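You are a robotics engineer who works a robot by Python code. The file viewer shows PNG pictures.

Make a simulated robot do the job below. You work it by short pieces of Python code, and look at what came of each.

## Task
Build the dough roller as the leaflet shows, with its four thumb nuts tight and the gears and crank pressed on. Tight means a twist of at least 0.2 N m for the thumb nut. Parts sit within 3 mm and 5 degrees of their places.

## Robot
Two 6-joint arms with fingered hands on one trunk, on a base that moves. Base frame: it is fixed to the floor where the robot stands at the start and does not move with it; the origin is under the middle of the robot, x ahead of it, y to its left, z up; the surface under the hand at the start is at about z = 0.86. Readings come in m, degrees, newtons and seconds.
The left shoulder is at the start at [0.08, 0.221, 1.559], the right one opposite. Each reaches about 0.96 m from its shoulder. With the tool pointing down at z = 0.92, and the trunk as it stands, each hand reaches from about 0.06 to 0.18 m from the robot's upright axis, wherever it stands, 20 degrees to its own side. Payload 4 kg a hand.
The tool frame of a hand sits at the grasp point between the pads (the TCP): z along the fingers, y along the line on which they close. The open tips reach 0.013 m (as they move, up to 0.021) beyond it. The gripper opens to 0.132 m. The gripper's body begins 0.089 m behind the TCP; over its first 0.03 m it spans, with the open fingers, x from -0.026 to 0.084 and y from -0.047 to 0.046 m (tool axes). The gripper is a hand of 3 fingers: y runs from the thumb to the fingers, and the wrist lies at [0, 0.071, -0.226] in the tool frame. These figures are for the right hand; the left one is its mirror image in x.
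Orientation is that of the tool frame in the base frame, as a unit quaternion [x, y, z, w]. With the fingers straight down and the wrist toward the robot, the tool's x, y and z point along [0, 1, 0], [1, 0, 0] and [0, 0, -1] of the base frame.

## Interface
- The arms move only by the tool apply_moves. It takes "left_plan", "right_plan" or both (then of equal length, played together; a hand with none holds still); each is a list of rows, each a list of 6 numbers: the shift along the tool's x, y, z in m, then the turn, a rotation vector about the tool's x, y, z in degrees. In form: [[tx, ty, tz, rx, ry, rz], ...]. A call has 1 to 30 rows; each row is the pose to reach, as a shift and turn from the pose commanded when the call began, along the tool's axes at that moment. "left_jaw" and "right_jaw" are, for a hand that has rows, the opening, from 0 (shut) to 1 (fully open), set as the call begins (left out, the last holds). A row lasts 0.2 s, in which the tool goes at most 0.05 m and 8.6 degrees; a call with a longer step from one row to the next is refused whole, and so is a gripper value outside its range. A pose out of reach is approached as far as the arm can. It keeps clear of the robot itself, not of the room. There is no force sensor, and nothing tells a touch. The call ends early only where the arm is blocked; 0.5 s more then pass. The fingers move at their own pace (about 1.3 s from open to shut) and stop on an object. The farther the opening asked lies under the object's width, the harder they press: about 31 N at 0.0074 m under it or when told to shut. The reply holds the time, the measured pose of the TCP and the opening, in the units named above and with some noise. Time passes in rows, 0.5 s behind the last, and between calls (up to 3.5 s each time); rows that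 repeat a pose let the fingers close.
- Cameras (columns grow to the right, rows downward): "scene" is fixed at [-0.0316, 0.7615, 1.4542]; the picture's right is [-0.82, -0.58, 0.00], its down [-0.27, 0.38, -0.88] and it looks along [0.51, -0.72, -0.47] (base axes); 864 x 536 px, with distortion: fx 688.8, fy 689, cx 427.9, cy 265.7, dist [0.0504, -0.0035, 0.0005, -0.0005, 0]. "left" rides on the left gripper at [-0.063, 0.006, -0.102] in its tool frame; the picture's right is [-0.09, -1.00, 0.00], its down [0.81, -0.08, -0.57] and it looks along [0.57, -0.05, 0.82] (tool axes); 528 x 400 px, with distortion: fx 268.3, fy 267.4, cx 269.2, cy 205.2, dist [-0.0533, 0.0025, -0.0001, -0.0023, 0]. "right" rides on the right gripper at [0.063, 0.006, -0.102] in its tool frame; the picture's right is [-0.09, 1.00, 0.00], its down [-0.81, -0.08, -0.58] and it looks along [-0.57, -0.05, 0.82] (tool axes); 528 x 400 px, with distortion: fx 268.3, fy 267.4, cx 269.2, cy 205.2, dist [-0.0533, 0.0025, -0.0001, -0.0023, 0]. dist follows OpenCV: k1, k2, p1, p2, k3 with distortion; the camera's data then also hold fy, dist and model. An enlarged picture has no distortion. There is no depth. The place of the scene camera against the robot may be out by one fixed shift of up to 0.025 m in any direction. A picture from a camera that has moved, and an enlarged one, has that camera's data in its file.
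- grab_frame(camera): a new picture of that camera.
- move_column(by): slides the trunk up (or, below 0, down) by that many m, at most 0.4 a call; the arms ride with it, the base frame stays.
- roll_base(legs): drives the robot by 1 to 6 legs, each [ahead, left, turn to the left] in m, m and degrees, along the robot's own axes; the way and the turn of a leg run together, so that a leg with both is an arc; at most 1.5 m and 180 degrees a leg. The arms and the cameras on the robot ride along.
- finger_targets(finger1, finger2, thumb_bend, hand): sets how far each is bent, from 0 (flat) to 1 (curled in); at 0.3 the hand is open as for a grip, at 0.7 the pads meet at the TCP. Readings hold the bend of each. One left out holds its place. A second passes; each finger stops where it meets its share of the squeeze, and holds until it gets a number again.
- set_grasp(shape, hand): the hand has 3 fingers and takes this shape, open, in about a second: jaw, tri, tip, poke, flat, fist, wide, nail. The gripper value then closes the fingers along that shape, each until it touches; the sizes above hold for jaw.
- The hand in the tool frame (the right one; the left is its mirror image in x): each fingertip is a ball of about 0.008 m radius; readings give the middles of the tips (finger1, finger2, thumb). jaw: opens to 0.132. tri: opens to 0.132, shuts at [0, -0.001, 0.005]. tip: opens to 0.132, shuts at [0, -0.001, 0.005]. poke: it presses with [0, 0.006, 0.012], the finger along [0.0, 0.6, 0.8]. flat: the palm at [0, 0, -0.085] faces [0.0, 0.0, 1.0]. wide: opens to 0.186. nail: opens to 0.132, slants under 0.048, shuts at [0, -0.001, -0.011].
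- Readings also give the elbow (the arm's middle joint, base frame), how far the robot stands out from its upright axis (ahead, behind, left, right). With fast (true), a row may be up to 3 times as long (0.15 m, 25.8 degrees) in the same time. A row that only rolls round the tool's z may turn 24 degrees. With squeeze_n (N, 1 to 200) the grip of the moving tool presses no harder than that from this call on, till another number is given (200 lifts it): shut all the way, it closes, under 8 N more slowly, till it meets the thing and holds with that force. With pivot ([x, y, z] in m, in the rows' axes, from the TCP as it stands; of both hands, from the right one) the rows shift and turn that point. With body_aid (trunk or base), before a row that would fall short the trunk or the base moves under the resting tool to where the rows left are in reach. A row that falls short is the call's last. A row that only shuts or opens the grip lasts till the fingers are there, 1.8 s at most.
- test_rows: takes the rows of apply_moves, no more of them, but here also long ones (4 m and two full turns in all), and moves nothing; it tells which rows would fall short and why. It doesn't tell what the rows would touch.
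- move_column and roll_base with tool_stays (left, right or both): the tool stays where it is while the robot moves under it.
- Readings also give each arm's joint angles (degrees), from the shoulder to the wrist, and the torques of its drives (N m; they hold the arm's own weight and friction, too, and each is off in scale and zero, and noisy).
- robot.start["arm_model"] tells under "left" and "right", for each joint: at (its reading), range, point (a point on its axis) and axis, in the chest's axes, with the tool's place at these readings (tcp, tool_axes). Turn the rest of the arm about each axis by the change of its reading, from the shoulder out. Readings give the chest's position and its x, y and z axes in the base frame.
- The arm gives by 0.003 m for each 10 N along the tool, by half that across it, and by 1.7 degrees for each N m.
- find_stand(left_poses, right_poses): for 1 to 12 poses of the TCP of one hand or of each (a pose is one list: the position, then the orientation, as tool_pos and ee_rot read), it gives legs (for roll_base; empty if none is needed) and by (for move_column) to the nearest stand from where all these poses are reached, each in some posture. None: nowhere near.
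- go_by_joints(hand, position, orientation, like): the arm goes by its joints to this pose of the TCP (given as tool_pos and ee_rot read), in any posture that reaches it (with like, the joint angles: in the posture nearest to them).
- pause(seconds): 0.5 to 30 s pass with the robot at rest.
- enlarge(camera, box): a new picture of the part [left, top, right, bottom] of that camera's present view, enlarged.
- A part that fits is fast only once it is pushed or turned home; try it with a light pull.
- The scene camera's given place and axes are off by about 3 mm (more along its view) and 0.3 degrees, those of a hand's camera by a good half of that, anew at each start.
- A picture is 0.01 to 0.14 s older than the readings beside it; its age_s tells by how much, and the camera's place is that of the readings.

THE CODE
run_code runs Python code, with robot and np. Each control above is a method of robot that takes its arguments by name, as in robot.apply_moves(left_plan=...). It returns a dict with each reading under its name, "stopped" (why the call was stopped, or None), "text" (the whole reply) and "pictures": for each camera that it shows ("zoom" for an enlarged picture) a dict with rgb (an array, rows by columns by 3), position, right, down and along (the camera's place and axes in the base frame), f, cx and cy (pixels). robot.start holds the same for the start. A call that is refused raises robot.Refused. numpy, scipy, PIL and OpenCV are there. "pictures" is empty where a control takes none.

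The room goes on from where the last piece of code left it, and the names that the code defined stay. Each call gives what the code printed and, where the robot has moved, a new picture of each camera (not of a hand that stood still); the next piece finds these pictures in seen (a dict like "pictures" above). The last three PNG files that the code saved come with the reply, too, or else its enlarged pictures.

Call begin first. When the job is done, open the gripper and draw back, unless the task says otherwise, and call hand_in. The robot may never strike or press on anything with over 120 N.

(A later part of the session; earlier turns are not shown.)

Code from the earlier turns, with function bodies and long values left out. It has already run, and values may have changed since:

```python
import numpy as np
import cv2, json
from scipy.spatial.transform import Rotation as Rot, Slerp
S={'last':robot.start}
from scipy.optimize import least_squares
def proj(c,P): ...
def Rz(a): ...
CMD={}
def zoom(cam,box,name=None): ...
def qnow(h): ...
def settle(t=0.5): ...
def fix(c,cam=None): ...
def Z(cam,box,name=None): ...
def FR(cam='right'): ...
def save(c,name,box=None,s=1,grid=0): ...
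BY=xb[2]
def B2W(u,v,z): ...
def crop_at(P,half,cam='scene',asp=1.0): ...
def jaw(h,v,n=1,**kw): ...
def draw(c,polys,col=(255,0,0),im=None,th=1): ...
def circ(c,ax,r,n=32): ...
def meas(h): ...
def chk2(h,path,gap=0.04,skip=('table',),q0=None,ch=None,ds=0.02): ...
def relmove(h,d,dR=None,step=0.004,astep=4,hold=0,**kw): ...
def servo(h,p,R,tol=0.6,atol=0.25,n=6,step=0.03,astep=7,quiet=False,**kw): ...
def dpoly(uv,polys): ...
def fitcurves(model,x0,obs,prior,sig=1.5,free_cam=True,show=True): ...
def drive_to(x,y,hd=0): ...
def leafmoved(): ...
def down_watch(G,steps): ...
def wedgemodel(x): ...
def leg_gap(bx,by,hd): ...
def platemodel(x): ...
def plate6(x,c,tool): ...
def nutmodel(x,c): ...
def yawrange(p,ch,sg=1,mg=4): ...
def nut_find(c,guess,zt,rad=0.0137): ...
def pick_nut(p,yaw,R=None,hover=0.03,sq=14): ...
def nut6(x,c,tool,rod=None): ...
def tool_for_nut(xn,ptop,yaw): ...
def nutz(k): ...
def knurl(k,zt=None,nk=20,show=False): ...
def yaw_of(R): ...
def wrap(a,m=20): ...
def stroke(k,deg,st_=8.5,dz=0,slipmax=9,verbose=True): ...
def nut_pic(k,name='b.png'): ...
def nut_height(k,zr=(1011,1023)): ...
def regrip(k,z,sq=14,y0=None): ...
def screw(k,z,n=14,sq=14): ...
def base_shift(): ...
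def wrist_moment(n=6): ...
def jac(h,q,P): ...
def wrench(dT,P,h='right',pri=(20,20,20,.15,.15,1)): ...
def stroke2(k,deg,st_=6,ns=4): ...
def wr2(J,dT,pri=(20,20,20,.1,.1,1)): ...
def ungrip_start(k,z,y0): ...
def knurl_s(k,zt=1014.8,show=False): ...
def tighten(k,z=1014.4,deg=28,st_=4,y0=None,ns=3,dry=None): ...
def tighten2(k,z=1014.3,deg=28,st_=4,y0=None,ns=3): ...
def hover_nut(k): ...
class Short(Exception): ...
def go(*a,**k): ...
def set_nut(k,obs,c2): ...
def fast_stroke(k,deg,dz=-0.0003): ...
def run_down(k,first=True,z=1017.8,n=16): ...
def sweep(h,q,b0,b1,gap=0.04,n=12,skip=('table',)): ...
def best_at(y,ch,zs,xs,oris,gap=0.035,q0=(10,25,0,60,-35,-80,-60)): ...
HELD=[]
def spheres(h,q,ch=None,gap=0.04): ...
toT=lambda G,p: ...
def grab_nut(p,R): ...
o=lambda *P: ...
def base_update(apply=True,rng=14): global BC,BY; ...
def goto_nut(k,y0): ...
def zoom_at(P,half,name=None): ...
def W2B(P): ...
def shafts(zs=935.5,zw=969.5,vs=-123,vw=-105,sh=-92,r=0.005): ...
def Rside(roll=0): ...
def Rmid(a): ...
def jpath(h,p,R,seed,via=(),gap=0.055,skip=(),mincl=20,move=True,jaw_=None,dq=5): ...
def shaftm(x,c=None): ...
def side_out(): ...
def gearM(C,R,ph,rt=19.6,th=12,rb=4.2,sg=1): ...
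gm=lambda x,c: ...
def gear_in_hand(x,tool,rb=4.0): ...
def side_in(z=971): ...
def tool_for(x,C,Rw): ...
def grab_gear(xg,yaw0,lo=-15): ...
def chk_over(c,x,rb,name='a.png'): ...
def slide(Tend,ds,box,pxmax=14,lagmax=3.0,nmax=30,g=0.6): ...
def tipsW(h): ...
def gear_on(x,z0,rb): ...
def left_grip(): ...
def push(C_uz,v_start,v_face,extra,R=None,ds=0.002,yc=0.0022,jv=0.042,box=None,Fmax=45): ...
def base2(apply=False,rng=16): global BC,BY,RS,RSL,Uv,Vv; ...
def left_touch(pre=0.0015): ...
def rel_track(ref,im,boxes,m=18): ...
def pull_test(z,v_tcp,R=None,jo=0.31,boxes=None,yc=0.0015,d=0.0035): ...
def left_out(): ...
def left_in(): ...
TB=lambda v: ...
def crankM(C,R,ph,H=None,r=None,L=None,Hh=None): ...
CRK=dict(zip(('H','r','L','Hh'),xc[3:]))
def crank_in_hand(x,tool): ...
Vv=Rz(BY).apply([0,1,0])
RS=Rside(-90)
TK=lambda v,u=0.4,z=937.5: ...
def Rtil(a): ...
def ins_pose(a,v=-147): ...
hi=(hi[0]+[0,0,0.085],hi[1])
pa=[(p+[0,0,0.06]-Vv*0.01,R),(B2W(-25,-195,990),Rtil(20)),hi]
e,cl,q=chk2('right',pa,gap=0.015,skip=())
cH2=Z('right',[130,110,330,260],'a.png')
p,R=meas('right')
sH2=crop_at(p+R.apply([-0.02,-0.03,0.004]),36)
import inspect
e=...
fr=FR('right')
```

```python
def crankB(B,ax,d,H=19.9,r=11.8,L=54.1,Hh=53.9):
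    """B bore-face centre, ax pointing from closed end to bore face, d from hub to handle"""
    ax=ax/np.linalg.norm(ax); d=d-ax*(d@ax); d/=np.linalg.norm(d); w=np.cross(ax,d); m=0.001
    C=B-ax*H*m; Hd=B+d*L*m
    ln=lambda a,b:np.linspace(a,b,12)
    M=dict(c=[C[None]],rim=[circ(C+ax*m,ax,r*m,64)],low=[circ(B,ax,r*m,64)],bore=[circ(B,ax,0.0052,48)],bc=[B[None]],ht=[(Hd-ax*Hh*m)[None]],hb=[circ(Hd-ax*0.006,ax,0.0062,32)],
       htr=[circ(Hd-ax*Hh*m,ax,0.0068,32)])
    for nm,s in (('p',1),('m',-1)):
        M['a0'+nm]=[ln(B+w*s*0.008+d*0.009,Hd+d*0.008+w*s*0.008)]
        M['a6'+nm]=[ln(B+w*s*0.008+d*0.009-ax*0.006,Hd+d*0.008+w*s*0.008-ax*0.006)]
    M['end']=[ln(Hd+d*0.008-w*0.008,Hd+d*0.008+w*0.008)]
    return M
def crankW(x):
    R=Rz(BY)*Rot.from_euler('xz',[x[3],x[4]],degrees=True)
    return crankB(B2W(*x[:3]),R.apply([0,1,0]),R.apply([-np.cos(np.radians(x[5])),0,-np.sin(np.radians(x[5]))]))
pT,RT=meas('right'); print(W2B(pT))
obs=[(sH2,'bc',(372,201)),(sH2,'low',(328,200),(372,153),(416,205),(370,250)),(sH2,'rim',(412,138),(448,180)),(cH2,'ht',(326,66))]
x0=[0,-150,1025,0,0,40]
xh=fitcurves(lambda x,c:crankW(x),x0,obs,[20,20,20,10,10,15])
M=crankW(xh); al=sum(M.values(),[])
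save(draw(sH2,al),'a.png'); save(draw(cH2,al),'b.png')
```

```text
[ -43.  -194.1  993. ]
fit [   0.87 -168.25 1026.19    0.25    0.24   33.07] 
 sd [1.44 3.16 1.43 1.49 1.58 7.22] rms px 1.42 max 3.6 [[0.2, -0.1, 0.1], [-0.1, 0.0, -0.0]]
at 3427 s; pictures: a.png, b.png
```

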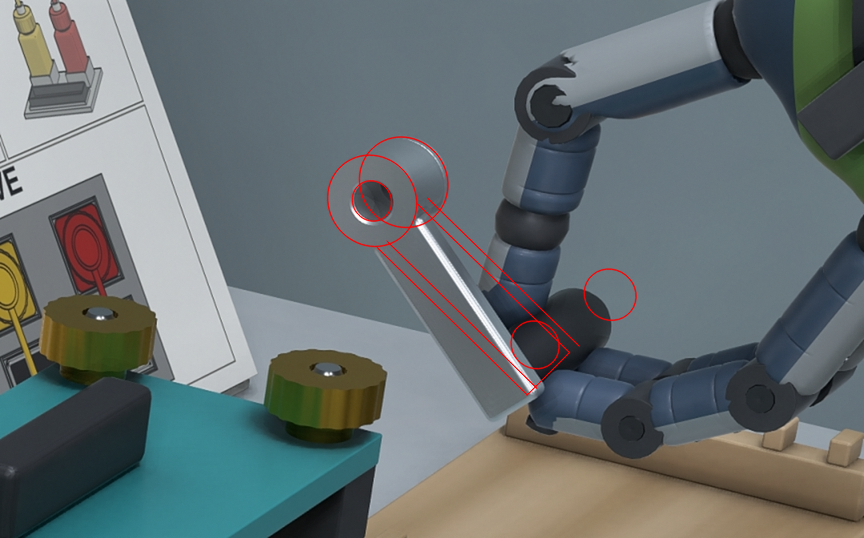

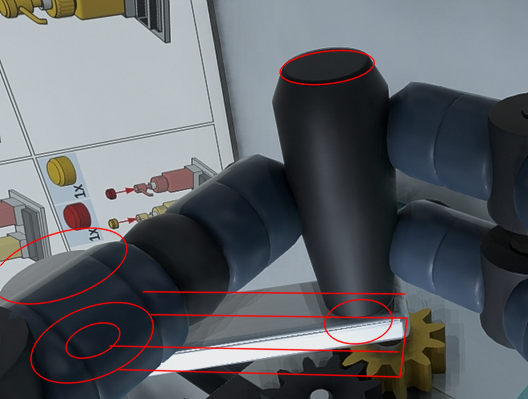

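```python
def crankW2(x):
    R=Rz(BY)*Rot.from_euler('xz',[x[3],x[4]],degrees=True)
    M=crankB(B2W(*x[:3]),R.apply([0,1,0]),R.apply([-np.cos(np.radians(x[5])),0,-np.sin(np.radians(x[5]))]))
    return M
M=crankW2([0.87,-168,1026,0,0,45])
for k in ['a0p','a0m','a6p','a6m']: print(k,proj(sH2,M[k][0])[[0,-1]].round(0).tolist(),proj(cH2,M[k][0])[[0,-1]].round(0).tolist())
s3=Z('scene',[int(v) for v in (proj(FR('scene'),B2W(-18,-172,1008))[0][[0,1,0,1]]+np.array([-42,-26,42,26]))]); save(s3['rgb'],'a.png')
c3=Z('right',[140,190,300,311]); save(c3['rgb'],'b.png')
```

```text
a0p [[415.0, 214.0], [535.0, 389.0]] [[131.0, 362.0], [408.0, 328.0]]
a0m [[367.0, 247.0], [485.0, 420.0]] [[146.0, 309.0], [398.0, 279.0]]
a6p [[426.0, 208.0], [545.0, 382.0]] [[122.0, 339.0], [406.0, 304.0]]
a6m [[377.0, 241.0], [495.0, 413.0]] [[138.0, 286.0], [396.0, 255.0]]
at 3427 s; pictures: a.png, b.png
```

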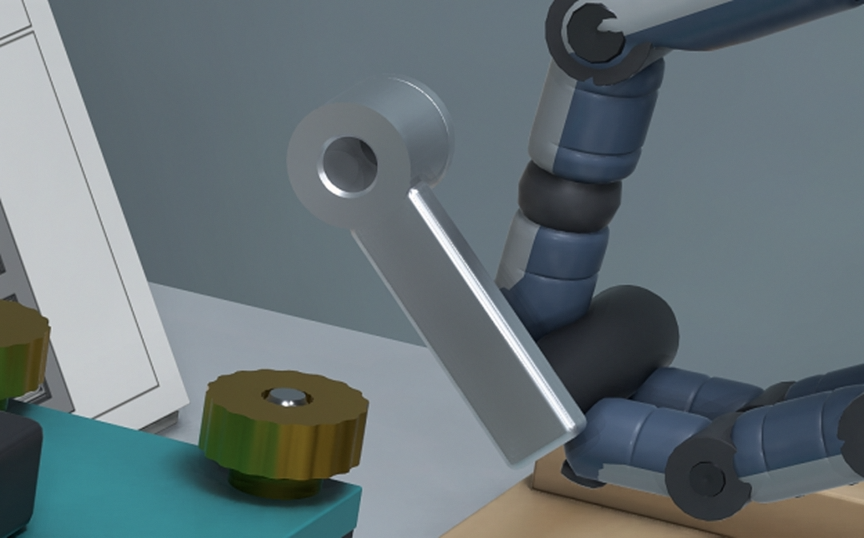

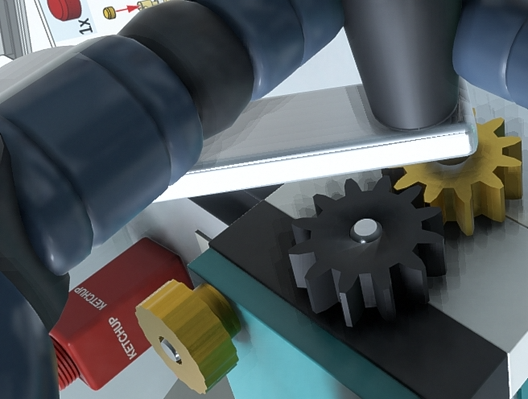

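```python
def crankW3(x):
    R=Rz(BY)*Rot.from_euler('xz',[x[3],x[4]],degrees=True)
    return crankB(B2W(*x[:3]),R.apply([0,1,0]),R.apply([-np.cos(np.radians(x[5])),0,-np.sin(np.radians(x[5]))]),L=x[6],Hh=x[7],r=x[8])
obs=[(s3,'bc',(350,165)),(s3,'low',(287,163),(350,101),(412,165),(350,229)),(s3,'rim',(400,77),(454,135)),(s3,'a0m',(352,232),(506,465)),(s3,'a6p',(424,184),(586,420)),
     (cH2,'ht',(326,66)),(c3,'a6m',(245,100),(362,83)),(c3,'a0p',(160,202),(465,157)),(c3,'hb',(377,120),(420,129),(453,118))]
xh=fitcurves(lambda x,c:crankW3(x),[0,-168,1026,0,0,45,54.1,53.9,11.8],obs,[20,20,20,10,10,15,0.7,0.7,0.3],sig=2.5)
M=crankW3(xh); al=sum(M.values(),[])
save(draw(s3,al),'a.png'); save(draw(cH2,al),'b.png'); save(draw(c3,al),'c.png')
```

```text
fit [  -0.3  -164.53 1027.6    -0.24    0.76   45.81   54.05   53.63   11.87] 
 sd [0.66 0.68 0.63 1.02 0.93 0.37 0.55 0.57 0.17] rms px 2.71 max 5.9 [[0.7, 0.1, 0.4], [-0.1, -0.1, -0.2], [-0.1, 0.1, 0.1]]
at 3427 s; pictures: a.png, b.png, c.png
```

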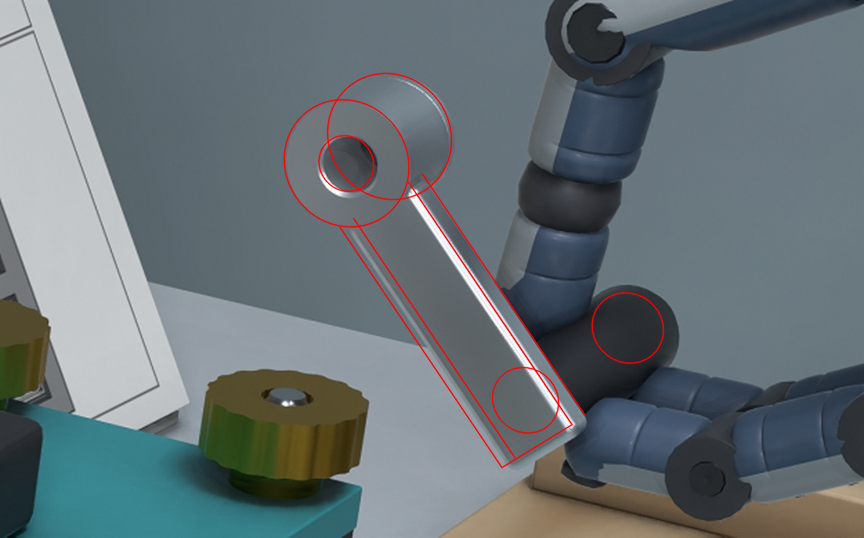

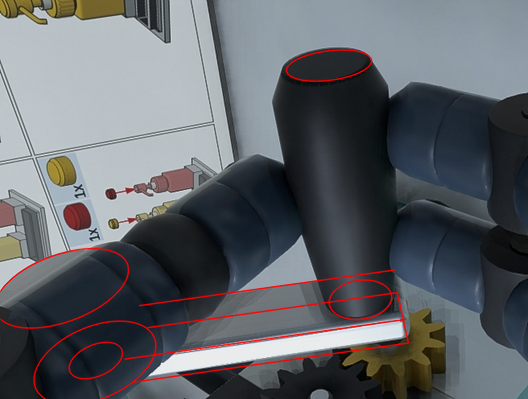

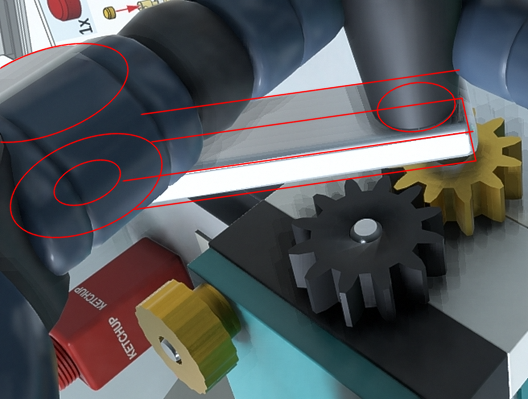

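```python
def crankB(B,ax,d,H=19.9,r=11.8,L=54.1,Hh=53.9,W=7.0,T=6.0,E=7.0):
    ax=ax/np.linalg.norm(ax); d=d-ax*(d@ax); d/=np.linalg.norm(d); w=np.cross(ax,d); m=0.001
    C=B-ax*H*m; Hd=B+d*L*m
    ln=lambda a,b:np.linspace(a,b,12)
    M=dict(c=[C[None]],rim=[circ(C+ax*m,ax,r*m,64)],low=[circ(B,ax,r*m,64)],bore=[circ(B,ax,0.0052,48)],bc=[B[None]],ht=[(Hd-ax*Hh*m)[None]],hb=[circ(Hd-ax*T*m,ax,0.0066,32)],
       htr=[circ(Hd-ax*Hh*m,ax,0.0068,32)])
    for nm,s in (('p',1),('m',-1)):
        M['a0'+nm]=[ln(B+w*s*W*m+d*0.009-ax*0.0003,Hd+d*E*m+w*s*W*m-ax*0.0003)]
        M['a6'+nm]=[ln(B+w*s*W*m+d*0.009-ax*(T-0.3)*m,Hd+d*E*m+w*s*W*m-ax*(T-0.3)*m)]
    M['end']=[ln(Hd+d*E*m-w*W*m,Hd+d*E*m+w*W*m)]
    return M
def crankW3(x):
    R=Rz(BY)*Rot.from_euler('xz',[x[3],x[4]],degrees=True)
    return crankB(B2W(*x[:3]),R.apply([0,1,0]),R.apply([-np.cos(np.radians(x[5])),0,-np.sin(np.radians(x[5]))]),L=x[6],Hh=x[7],r=x[8],W=x[9],T=x[10])
xh=fitcurves(lambda x,c:crankW3(x),[0,-168,1026,0,0,45,54.1,53.9,11.8,7,6],obs,[20,20,20,10,10,15,0.7,0.7,0.3,1,0.5],sig=2)
M=crankW3(xh); al=sum(M.values(),[])
save(draw(s3,al),'a.png'); save(draw(cH2,al),'b.png'); save(draw(c3,al),'c.png')
pT,RT=meas('right')
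Rw=Rz(BY)*Rot.from_euler('xz',xh[3:5],degrees=True)
IH=dict(B=RT.inv().apply(B2W(*xh[:3])-pT),ax=RT.inv().apply(Rw.apply([0,1,0])),d=RT.inv().apply(Rw.apply([-np.cos(np.radians(xh[5])),0,-np.sin(np.radians(xh[5]))])))
print(IH)
```

```text
fit [  -0.27 -164.63 1028.2    -1.05    0.3    45.98   54.78   53.63   11.88    7.36    6.18] 
 sd [0.61 0.64 0.59 0.86 0.82 0.38 0.34 0.57 0.14 0.25 0.37] rms px 1.37 max 2.5 [[0.8, -0.2, 1.0], [-0.2, -0.1, -0.2], [-0.0, 0.2, -0.1]]
{'B': array([-0.0292, -0.0555,  0.0005]), 'ax': array([-0.9999,  0.0101,  0.0134]), 'd': array([0.0114, 0.9944, 0.1053])}
at 3427 s; pictures: a.png, b.png, c.png
```

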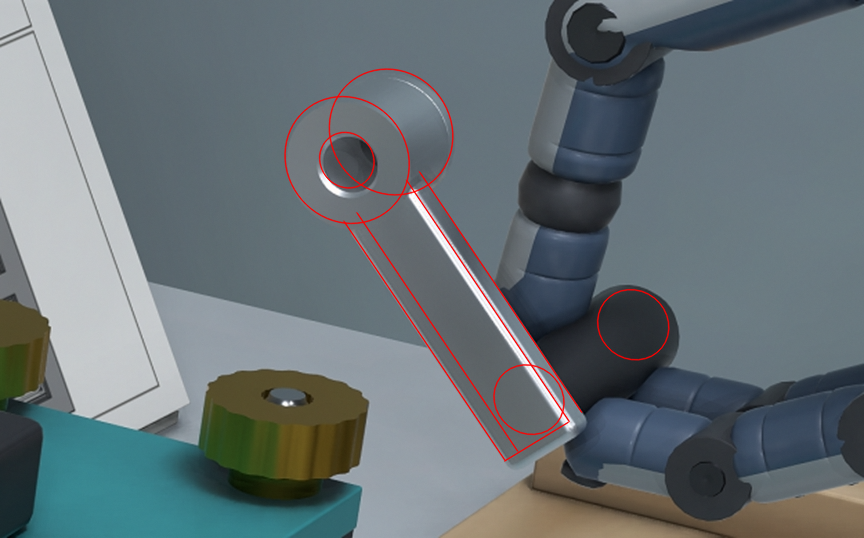

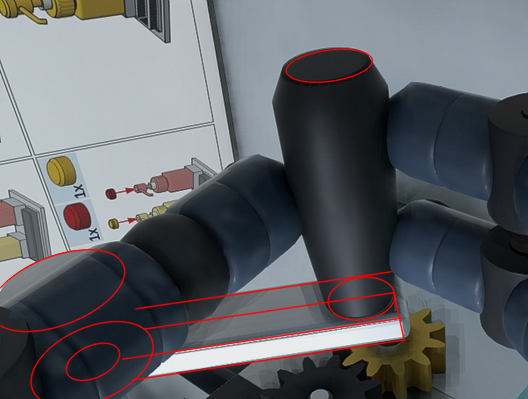

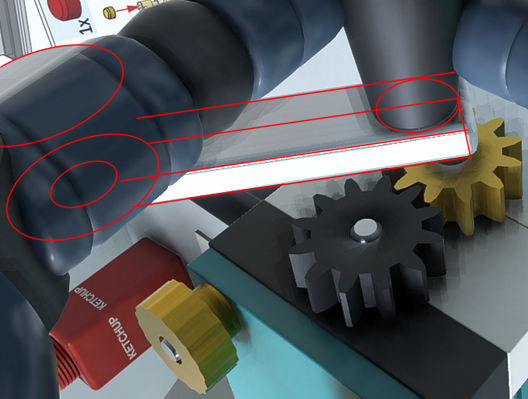

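```python
def crank_tool(u,v,z,a=40,k=0.6):
    R0=Rtil(a); axw=R0.apply(IH['ax']); rv=np.cross(axw,Vv)*k; R=Rot.from_rotvec(rv)*R0
    return B2W(u,v,z)-R.apply(IH['B']),R
def crank_now():
    p,R=meas('right'); return W2B(p+R.apply(IH['B'])),Rz(-BY).apply(R.apply(IH['ax'])).round(3)
print(crank_now())
pa=[crank_tool(0.4,-155,985),crank_tool(0.4,-145,960),crank_tool(0.4,-143,937.5),crank_tool(0.4,-111,937.5)]
for p in pa: print(W2B(p[0]))
hs=list(HELD); HELD[:]=[]
print(chk2('right',pa,gap=0.015,skip=()))
HELD[:]=hs
```

```text
(array([  -0.3, -164.6, 1028.2]), array([-0.005,  1.   , -0.018]))
[ -42.4 -183.8  949.4]
[ -42.4 -173.8  924.4]
[ -42.4 -171.8  901.9]
[ -42.4 -139.8  901.9]
   [ 0.316 -0.494  0.949] q [-37. -26.   0. 111. -80. -42. -93.] err 0.0 margin 30 clear (58, 'shaft', 'tip')
   [ 0.317 -0.484  0.924] q [-39. -24.   0. 105. -84. -44. -88.] err 0.0 margin 39 clear (43, 'table', 'tip')
   [ 0.317 -0.482  0.902] q [-40. -23.   0. 101. -88. -44. -83.] err 0.0 margin 43 clear (21, 'table', 'tip')
   [ 0.32  -0.45   0.902] q [-45. -19.   0.  98. -86. -49. -84.] err 0.0 margin 45 clear (20, 'plate', 'fing')
(np.float64(4.920613560089552e-07), 20, array([-45.1516, -19.1419,   0.    ,  98.2222, -86.0459, -49.0461, -83.6468]))
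at 3427 s; pictures: none, as the robot has not moved
```

```python
CMD['right']=meas('right')
go('right',pa[:2],step=0.015,quiet=True); servo('right',*pa[1],n=2)
print(crank_now(),S['last']['right_finger_gap'])
c4=Z('right',[130,150,330,301]); 
def show_gears(c):
    return draw(c,[circ(B2W(0.4,-123,937.5),Vv,0.005,32),circ(B2W(0.4,-103.5,937.5),Vv,0.019,32),circ(B2W(0.4,-103.5,970.8),Vv,0.019,32),circ(B2W(0.4,-103.5,970.8),Vv,0.005,32)],col=(0,255,0))
def crank_draw(c,im=None):
    p,R=meas('right'); M=crankB(p+R.apply(IH['B']),R.apply(IH['ax']),R.apply(IH['d']),L=54.78,Hh=53.6,W=7.36,T=6.18); return draw(c,sum(M.values(),[]),im=im)
save(crank_draw(c4,show_gears(c4)),'a.png')
s4=Z('scene',[int(v) for v in (proj(FR('scene'),B2W(-15,-135,945))[0][[0,1,0,1]]+np.array([-50,-31,50,31]))]); save(crank_draw(s4,show_gears(s4)),'b.png')
```

```text
right at [ 0.3171 -0.483   0.9244] off [0.3 0.6 0. ] 0.29 n 2 gap 0.0147 q [-39.9, -24.2, 0.0, 105.6, -85.0, -44.1, -86.8]
(array([   0.5, -144.4,  960.2]), array([ 0.001,  1.   , -0.005])) 0.0147
at 3430 s; pictures: scene, right, a.png, b.png
```

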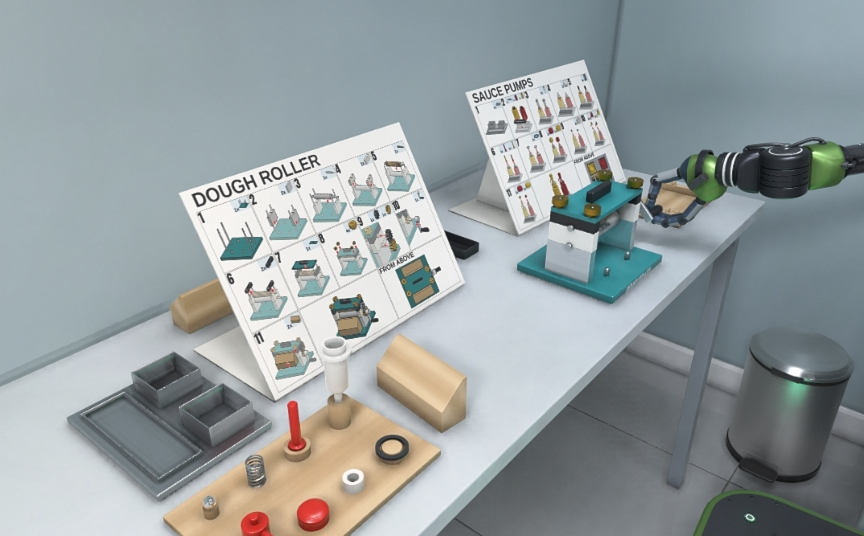

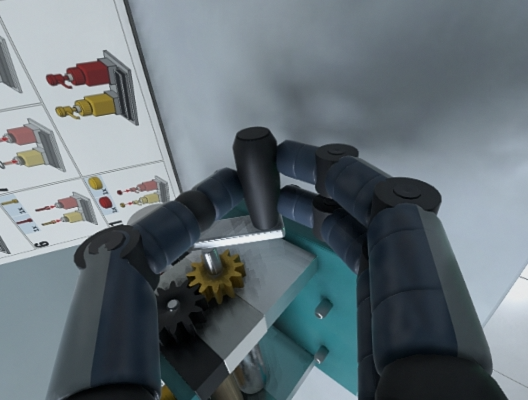

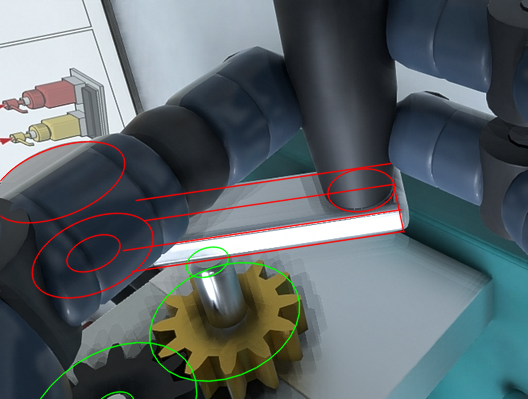

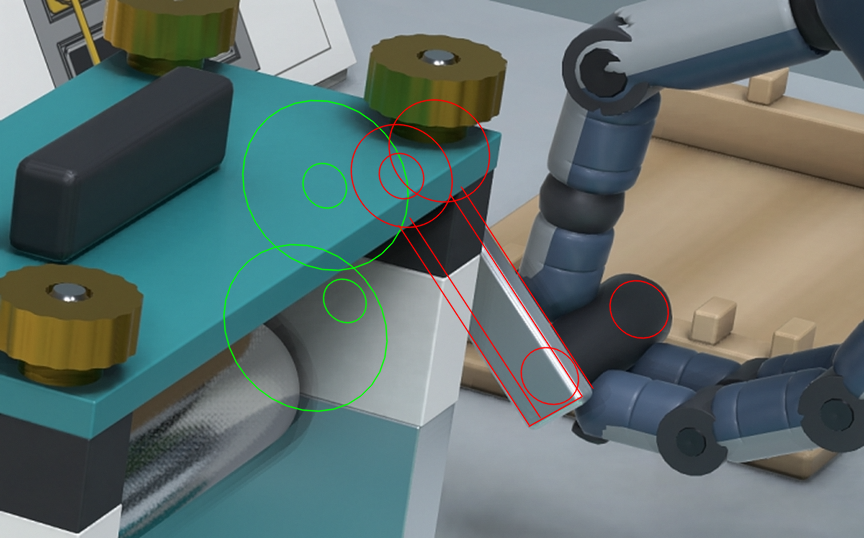

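```python
c5=Z('right',[150,230,260,313]); 
im=cv2.resize(c5['rgb'],None,fx=2,fy=2,interpolation=cv2.INTER_CUBIC); im=(255*(im/255.)**0.7).astype(np.uint8); save(im,'a.png')
```

```text
at 3430 s; pictures: a.png
```

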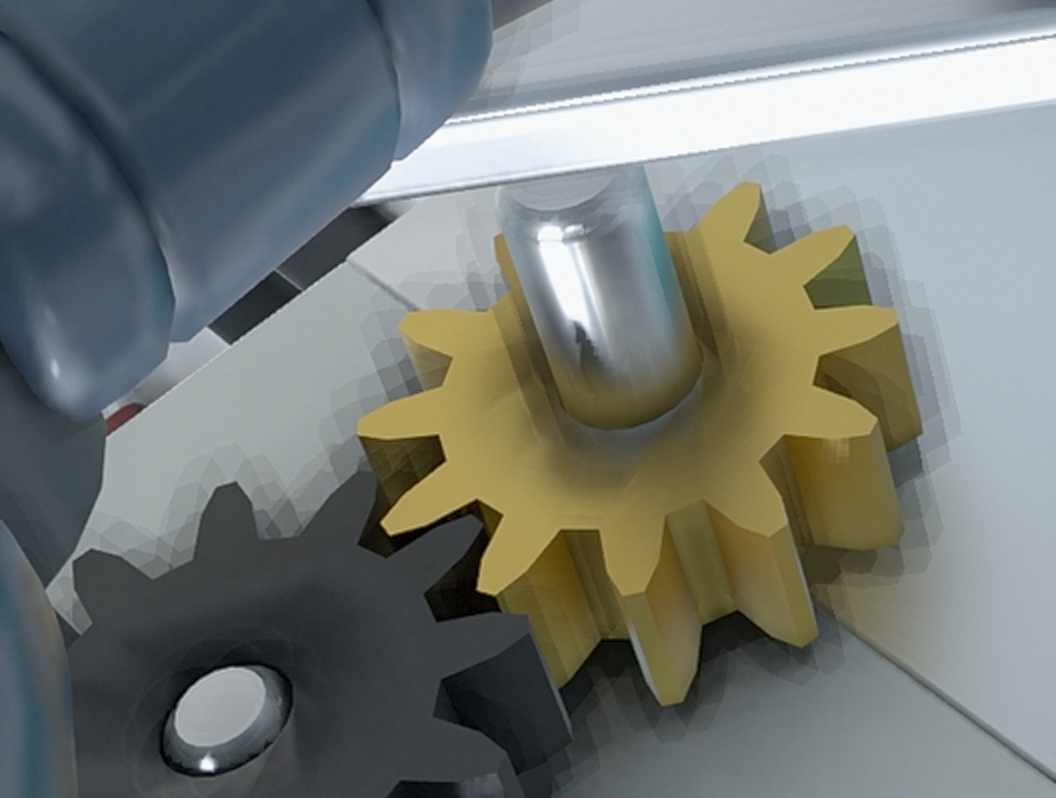

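```python
tp=np.array([(750,183),(850,232),(896,315),(873,427),(778,530),(634,594),(487,594),(385,527),(360,427),(403,321)])/2-0.25
best=None
for sg in (1,-1):
  for ph in range(0,360,15):
    f=lambda x:np.concatenate([proj(c5,gearM(B2W(x[0],x[1],x[2]),RS,x[3],18.92,12,5,sg)['t%d'%k][0])[0]-tp[k] for k in range(10)])
    s=least_squares(f,[0.4,-103.5,937.5,ph],max_nfev=20)
    if best is None or s.cost<best[0]: best=(s.cost,sg,s.x,s.jac)
print(best[:3],np.sqrt(np.diag(np.linalg.inv(best[3].T@best[3]))))
sg=best[1]
f=lambda x:np.concatenate([proj(c5,gearM(B2W(x[0],-103.5,x[1]),RS,x[2],18.92,12,5,sg)['t%d'%k][0])[0]-tp[k] for k in range(10)])
s=least_squares(f,best[2][[0,2,3]]); print('v fixed',s.x,s.cost)
xg=best[2]
im=draw(c5,[circ(B2W(xg[0],xg[1],xg[2]),Vv,0.005,32),circ(B2W(xg[0],xg[1]-19.5,xg[2]),Vv,0.0035,32),circ(B2W(xg[0],xg[1]-18,xg[2]),Vv,0.005,32),circ(B2W(xg[0],xg[1],xg[2]+33.3),Vv,0.004,32)]); save(cv2.resize(im,None,fx=2,fy=2),'a.png')
```

```text
(np.float64(3.024176872724492), 1, array([   0.5862, -103.884 ,  936.4753,  249.3461])) [0.2872 0.3471 0.1492 0.1555]
v fixed [  0.8978 936.3181 249.344 ] 3.6327108613767014
at 3430 s; pictures: a.png
```

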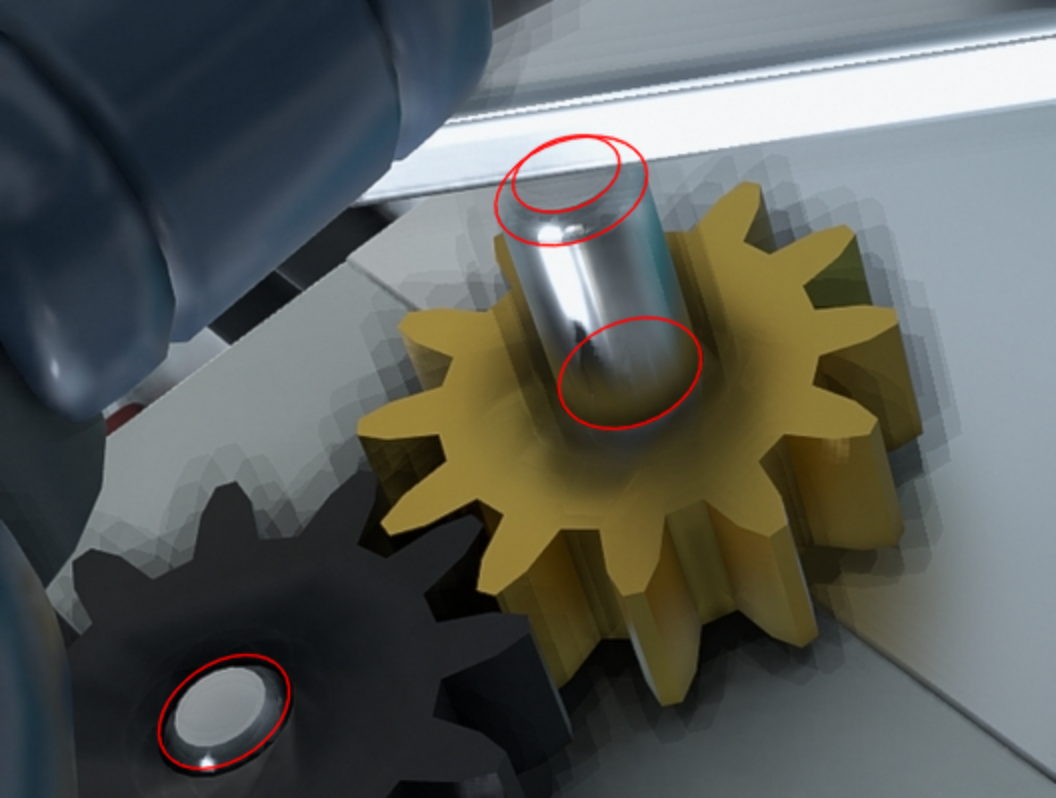

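```python
CMD['right']=meas('right')
T1=crank_tool(0.6,-140,936.7); T2=crank_tool(0.6,-128,936.7)
go('right',[T1,T2],step=0.008,quiet=True); servo('right',*T2,n=3,step=0.003)
print(crank_now(),S['last']['right_finger_gap'])
c6=Z('right',[120,190,280,311]); 
def show_gears(c,u=0.6,z=936.5,v=-103.9):
    return draw(c,[circ(B2W(u,v-18,z),Vv,0.005,32),circ(B2W(u,v,z),Vv,0.005,32),circ(B2W(u,v,z),Vv,0.0189,32)],col=(0,255,0))
save(crank_draw(c6,show_gears(c6)),'a.png'); save(cv2.resize((255*(c6['rgb']/255.)**0.7).astype(np.uint8),None,fx=2,fy=2,interpolation=cv2.INTER_CUBIC),'b.png')
```

```text
right at [ 0.3184 -0.4669  0.9006] off [ 0.1 -0.2 -0.5] 0.07 n 3 gap 0.0147 q [-42.7, -21.4, 0.0, 99.8, -87.4, -46.7, -82.6]
(array([   0.7, -128.2,  936.2]), array([ 0.001,  1.   , -0.007])) 0.0147
at 3433 s; pictures: scene, right, a.png, b.png
```

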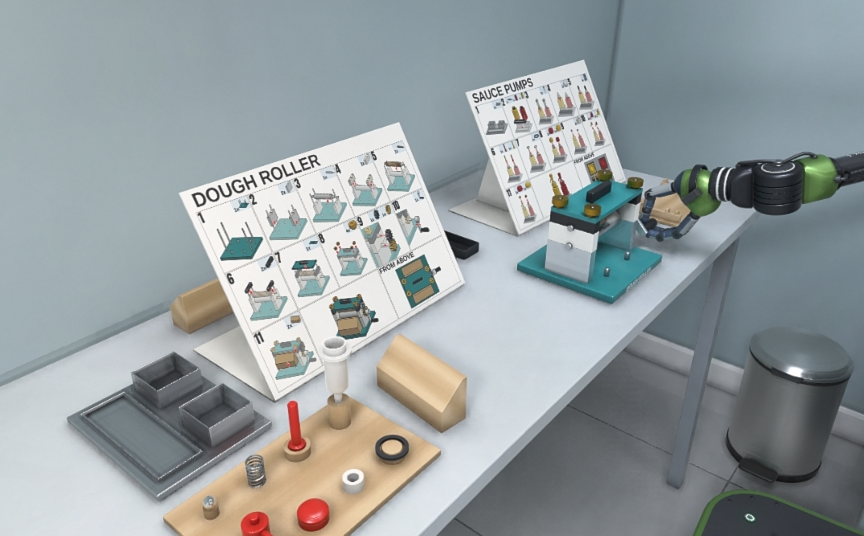

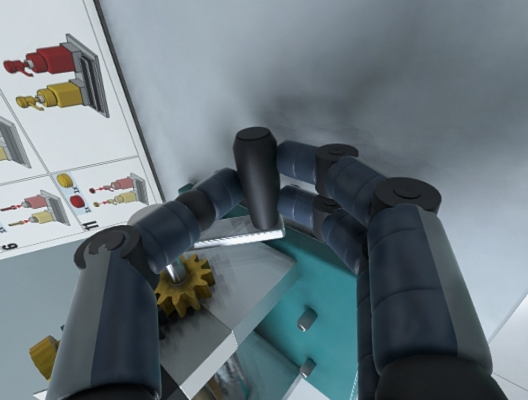

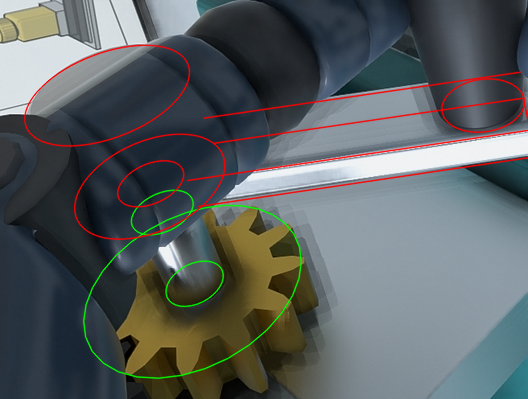

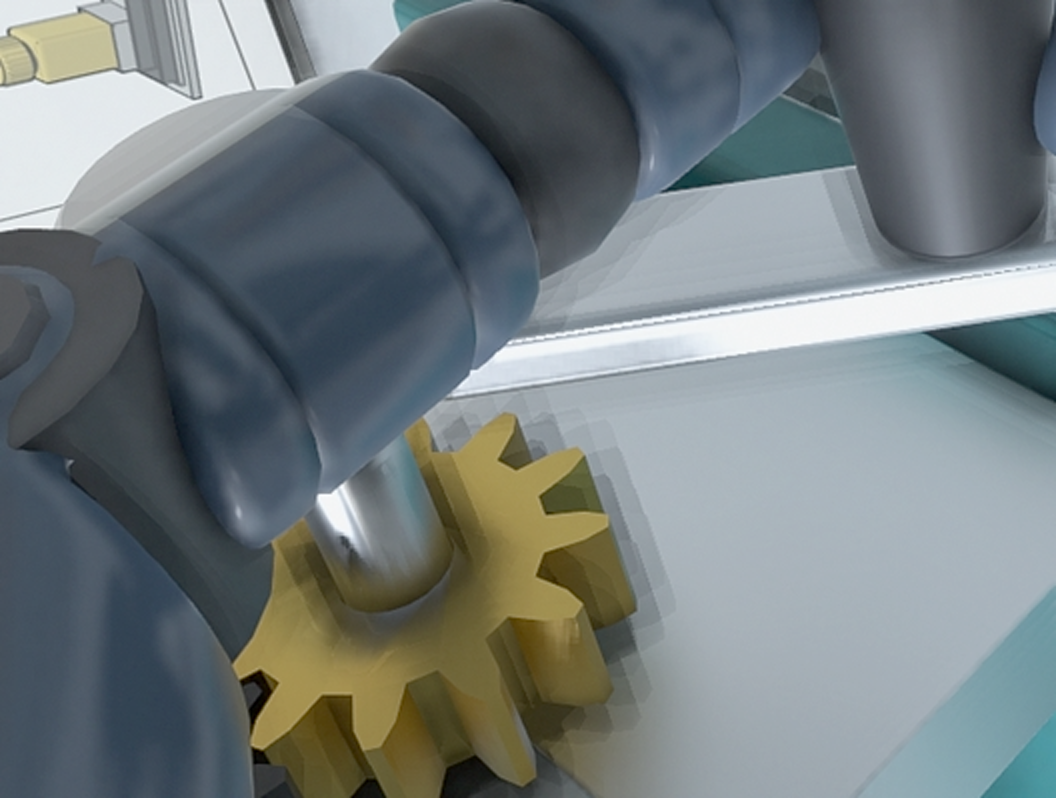

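```python
rp=np.array([(58,228),(73,187),(118,144),(180,110),(240,92),(285,88)])/2-0.25
Bn=crank_now()[0]
for vv in (-0.5,0,0.5):
  for rr,dv in ((11.9,1.0),(11.9,0.5),):
    f=lambda x:np.r_[[dpoly(p,[proj(c6,circ(B2W(x[0],Bn[1]-19.9+dv+vv,x[1]),Vv,rr/1000,128))]) for p in rp]]
    s=least_squares(f,[Bn[0]-0.5,Bn[2]-0.5]); print(vv,rr,dv,s.x.round(2),s.fun.round(1))
tp=np.array([(509,413),(582,451),(608,520),(581,610),(489,705),(365,750),(255,743)])/2-0.25
f=lambda x:np.concatenate([proj(c6,gearM(B2W(x[0],-103.9,x[1]),RS,x[2],18.92,12,5,1)['t%d'%k][0])[0]-tp[k] for k in (0,1,2,3,5,6)])
s=least_squares(f,[0.6,936.5,249]); print('gear',s.x,s.cost, 'bore by model',Bn)
```

```text
-0.5 11.9 1.0 [ -0.08 935.85] [0.7 0.4 0.5 0.6 0.  1.3]
-0.5 11.9 0.5 [ -0.96 936.07] [0.8 0.5 0.6 0.6 0.  1.4]
0 11.9 1.0 [  0.79 935.62] [0.6 0.3 0.5 0.5 0.  1.1]
0 11.9 0.5 [ -0.08 935.85] [0.7 0.4 0.5 0.6 0.  1.3]
0.5 11.9 1.0 [  1.67 935.4 ] [0.5 0.2 0.4 0.5 0.1 1. ]
0.5 11.9 0.5 [  0.79 935.62] [0.6 0.3 0.5 0.5 0.  1.1]
gear [  0.43   936.0425 250.1008] 6.674277953611851 bore by model [   0.7 -128.2  936.2]
at 3433 s; pictures: none, as the robot has not moved
```

```python
HB=[215,120,300,184]
ok=slide(crank_tool(0.6,-112,936.5),0.002,HB,pxmax=14,lagmax=2.5)
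print(ok,crank_now(),S['last']['right_finger_gap'])
c7=Z('right',[120,190,280,311]); save(crank_draw(c7,show_gears(c7,0.43,936.04)),'a.png'); save(cv2.resize((255*(c7['rgb']/255.)**0.7).astype(np.uint8),None,fx=2,fy=2,interpolation=cv2.INTER_CUBIC),'b.png')
```

```text
rem 15.5 lat [ 1.3 -0.8] lag 1.3 slip (-1, -1, 0.94) F [-0. -0. -0.]
  rem 13.0 lat [-0.8 -0.2] lag 0.8 slip (-1, -1, 0.95) F [-0. -0.  1.]
  rem 12.0 lat [-0.6  0.3] lag 1.8 slip (-1, -1, 0.95) F [-0.  0.  1.]
  rem 9.7 lat [ 0.5 -0.8] lag 1.5 slip (2, -2, 0.86) F [1. 1. 1.]
  rem 8.8 lat [ 0.3 -0.1] lag 2.6 slip (6, -4, 0.78) F [0. 2. 2.]
  guard stop
False (array([   0.8, -120.8,  936.5]), array([ 0.001,  1.   , -0.006])) 0.0139
at 3442 s; pictures: scene, right, a.png, b.png
```

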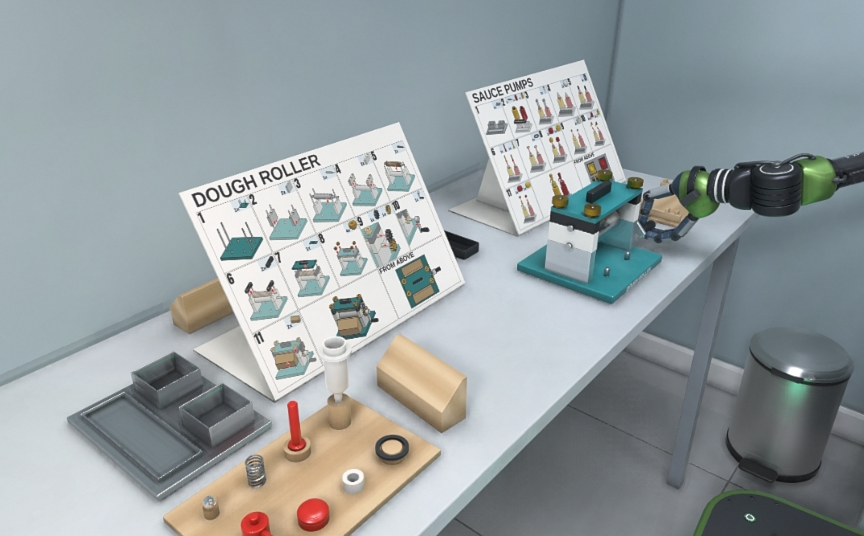

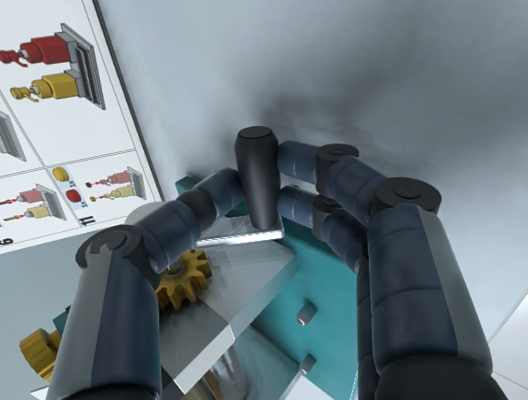

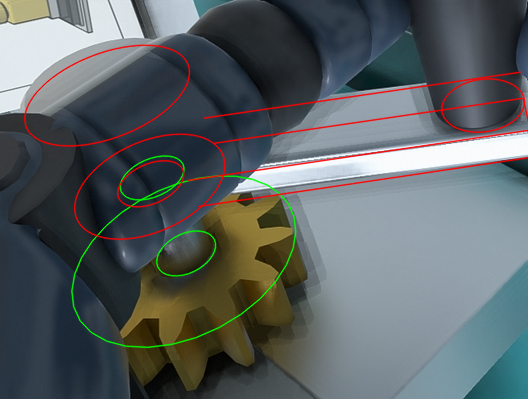

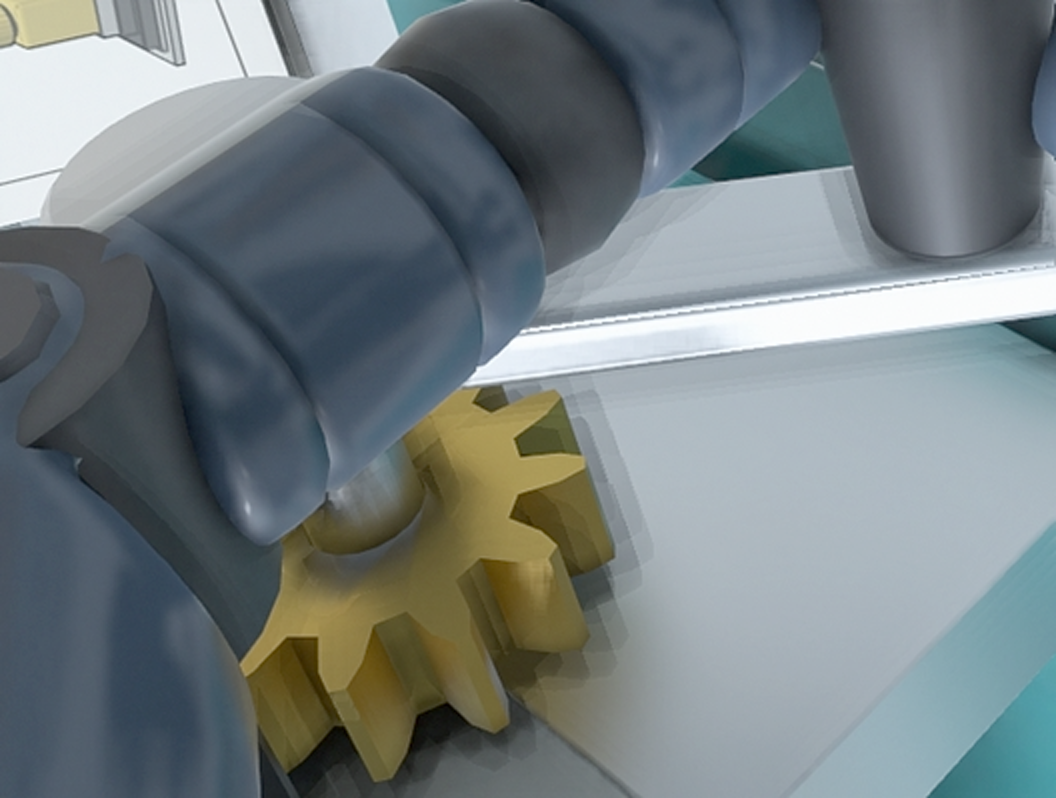

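```python
ZC=[120,190,280,311]
def armedge(c,cols):
    g=c['rgb'].astype(float).mean(2); out=[]
    for x in cols:
        y0=int(round(199-(x-232)*0.137)); pr=g[y0-45:y0+2,x-4:x+5].mean(1); d=np.diff(pr); k=np.argmax(np.convolve(d,np.ones(5),'same')); w=np.clip(d[max(k-5,0):k+6],0,None); out.append(y0-45+(w*np.arange(max(k-5,0),max(k-5,0)+len(w))).sum()/w.sum())
    return np.array(out)
def rimpos(c):
    g=cv2.GaussianBlur(c['rgb'].astype(np.float32).mean(2),(0,0),0.8); out=[]
    for (x,y,dx,dy) in ((30,100,1,0),(115,45,0,1)):
        t=np.arange(-22,14,0.25); pr=cv2.remap(g,np.float32(x+dx*t)[None],np.float32(y+dy*t)[None],cv2.INTER_LINEAR)[0]; d=np.diff(pr); k=np.argmin(d[:int(len(d)*0.75)]); out.append(t[k])
    return np.array(out)
print(armedge(c6,[275,350,420,490]).round(1),rimpos(c6)); print(armedge(c7,[275,350,420,490]).round(1),rimpos(c7))
tp=np.array([(560,391),(584,460),(556,548),(462,644),(340,689)])/2-0.25
f=lambda x:np.concatenate([proj(c7,gearM(B2W(0.43,x[0],x[1]),RS,x[2],18.92,12,5,1)['t%d'%k][0])[0]-tp[k-1] for k in (1,2,3,5)])
s=least_squares(f,[-103.9,936.0,250]); print('gear v,z',s.x,s.cost)
E0=armedge(c6,[275,350,420,490])
def hubstate():
    c=Z('right',ZC); e=armedge(c,[275,350,420,490])-E0; print('  B',crank_now()[0],'edge',e.round(1),'rim',rimpos(c),'gap',S['last']['right_finger_gap']); return c
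c=hubstate()
```

```text
[167.1 155.  145.2 134.7] [2.   1.25]
[162.5 153.1 144.3 134.9] [-9.   -5.75]
gear v,z [-104.3374  936.4948  249.171 ] 1.2671694574276249
  B [   0.8 -120.8  936.5] edge [-4.6 -1.9 -0.9  0.1] rim [-9.  -5.5] gap 0.0139
at 3442 s; pictures: 10432_zoom.png
```

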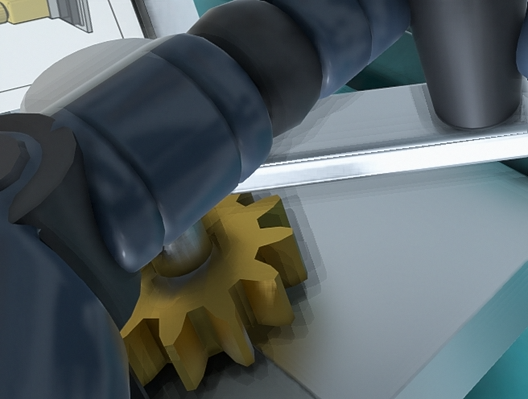

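```python
def pivot_hub(rv_tool,d=np.zeros(3)):
    p,R=meas('right'); Bw=p+R.apply(IH['B']); dR=Rot.from_rotvec(R.apply(np.radians(rv_tool)))
    relmove('right',dR.apply(p-Bw)-(p-Bw)+d,dR,step=0.004)
def hubstate(show=False):
    c=fix(zoom('right',ZC),'right'); e=armedge(c,[275,350,420,490])-E0; B,ax=crank_now(); print('  B',B,'ax',ax,'edge',e.round(1),'rim',rimpos(c),'gap',S['last']['right_finger_gap']); return c
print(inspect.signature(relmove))
pivot_hub([0,0,-1.5]); c=hubstate()
p,R=meas('right'); ty=R.apply([0,1,0]); tz=R.apply([0,0,1])
for d in (tz*0.001,-tz*0.002,tz*0.001+ty*0.001,-ty*0.002,ty*0.001):
    relmove('right',d); c=hubstate()
    if (armedge(c,[275])-E0[0])[0]>-2: print('released'); break
save(c['rgb'],'a.png')
```

```text
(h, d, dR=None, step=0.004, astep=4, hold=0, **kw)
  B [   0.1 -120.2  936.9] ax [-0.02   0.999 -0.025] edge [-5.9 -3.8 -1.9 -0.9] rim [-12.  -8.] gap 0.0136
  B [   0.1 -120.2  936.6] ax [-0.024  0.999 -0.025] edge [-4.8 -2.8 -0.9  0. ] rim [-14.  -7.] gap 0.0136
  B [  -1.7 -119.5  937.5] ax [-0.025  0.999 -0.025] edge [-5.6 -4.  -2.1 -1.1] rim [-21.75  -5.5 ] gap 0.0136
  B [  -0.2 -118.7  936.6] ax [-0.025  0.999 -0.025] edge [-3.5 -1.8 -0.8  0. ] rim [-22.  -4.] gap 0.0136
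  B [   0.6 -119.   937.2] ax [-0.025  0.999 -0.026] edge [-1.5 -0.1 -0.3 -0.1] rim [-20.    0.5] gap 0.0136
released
at 3445 s; pictures: scene, a.png
```

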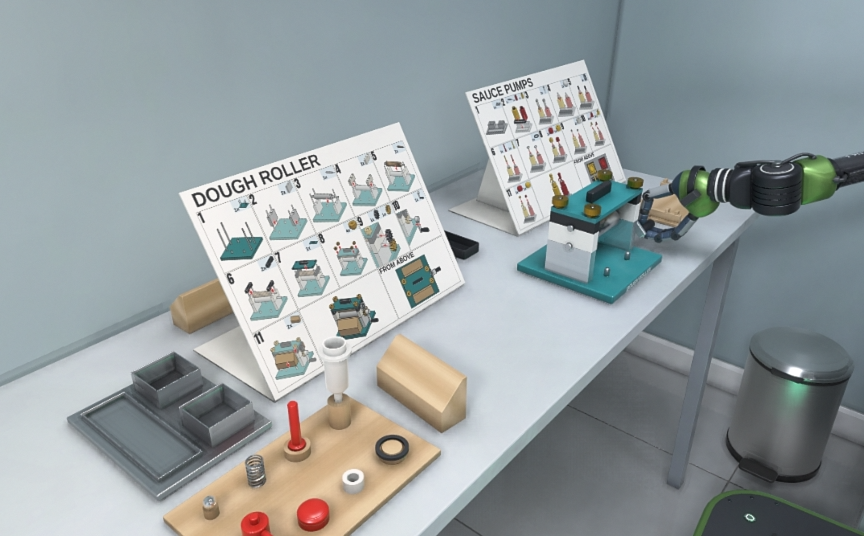

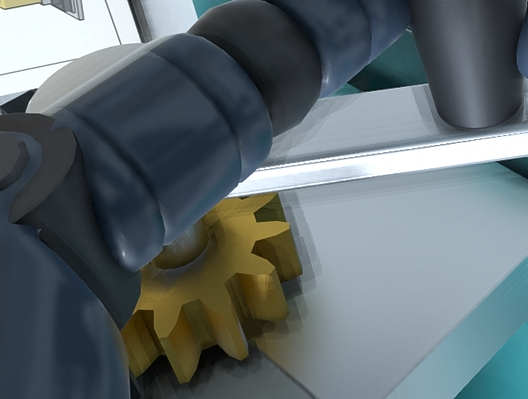

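```python
def tool_hub(u,v,z,R): return B2W(u,v,z)-R.apply(IH['B']),R
Rn=crank_tool(0,0,0)[1]; Rc=meas('right')[1]; Rh=Rot.from_rotvec((Rc*Rn.inv()).as_rotvec()*0.6)*Rn
def lagnow(c): return (armedge(c,[275])-E0[0])[0]
T0=wrist_moment(2)
for i in range(7):
    pm,Rm=meas('right'); B=crank_now()[0]
    if B[1]>-111.3: break
    e=(B2W(0.6,B[1],936.8)-B2W(*B))*0.5
    dR=Rot.from_rotvec((Rh*Rm.inv()).as_rotvec()*0.5); Bw=B2W(*B)
    relmove('right',Vv*0.0015+e+dR.apply(pm-Bw)-(pm-Bw),dR); c=hubstate()
    print('    F',Rz(-BY).apply(wr2(jac('right',qnow('right'),meas('right')[0]),wrist_moment(2)-T0)[:3]).round(0))
    if lagnow(c)<-5: print('lagging'); break
save(c['rgb'],'a.png')
```

```text
B [   0.7 -117.8  937.4] ax [-0.024  0.999 -0.027] edge [-2.5 -1.  -0.9 -0.8] rim [-22.  -1.] gap 0.0135
    F [-1.  0.  2.]
  B [   1.6 -116.7  936.1] ax [-0.015  1.    -0.02 ] edge [ 0.2 -0.   0.1  0.1] rim [-16.     2.25] gap 0.0136
    F [-1. -0. -0.]
  B [   0.9 -115.   937.3] ax [-0.016  1.    -0.017] edge [-1.5 -0.  -0.1 -0.1] rim [-21.  -2.] gap 0.0136
    F [-1.  0.  1.]
  B [  -0.2 -113.   938. ] ax [-0.015  1.    -0.015] edge [-3.  -1.9 -1.4 -1.3] rim [ 4.  -8.5] gap 0.0139
    F [-3. -1.  1.]
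  B [   0.6 -111.7  936.4] ax [-0.015  1.    -0.015] edge [-1.5 -0.9 -1.1 -1. ] rim [  2. -10.] gap 0.0139
    F [-1. -0.  0.]
  B [   0.5 -111.1  937. ] ax [-0.015  1.    -0.016] edge [-1.7 -0.8 -1.  -1.2] rim [-15.5  -13.75] gap 0.0139
    F [-1.  0.  1.]
at 3455 s; pictures: scene, right, a.png
```

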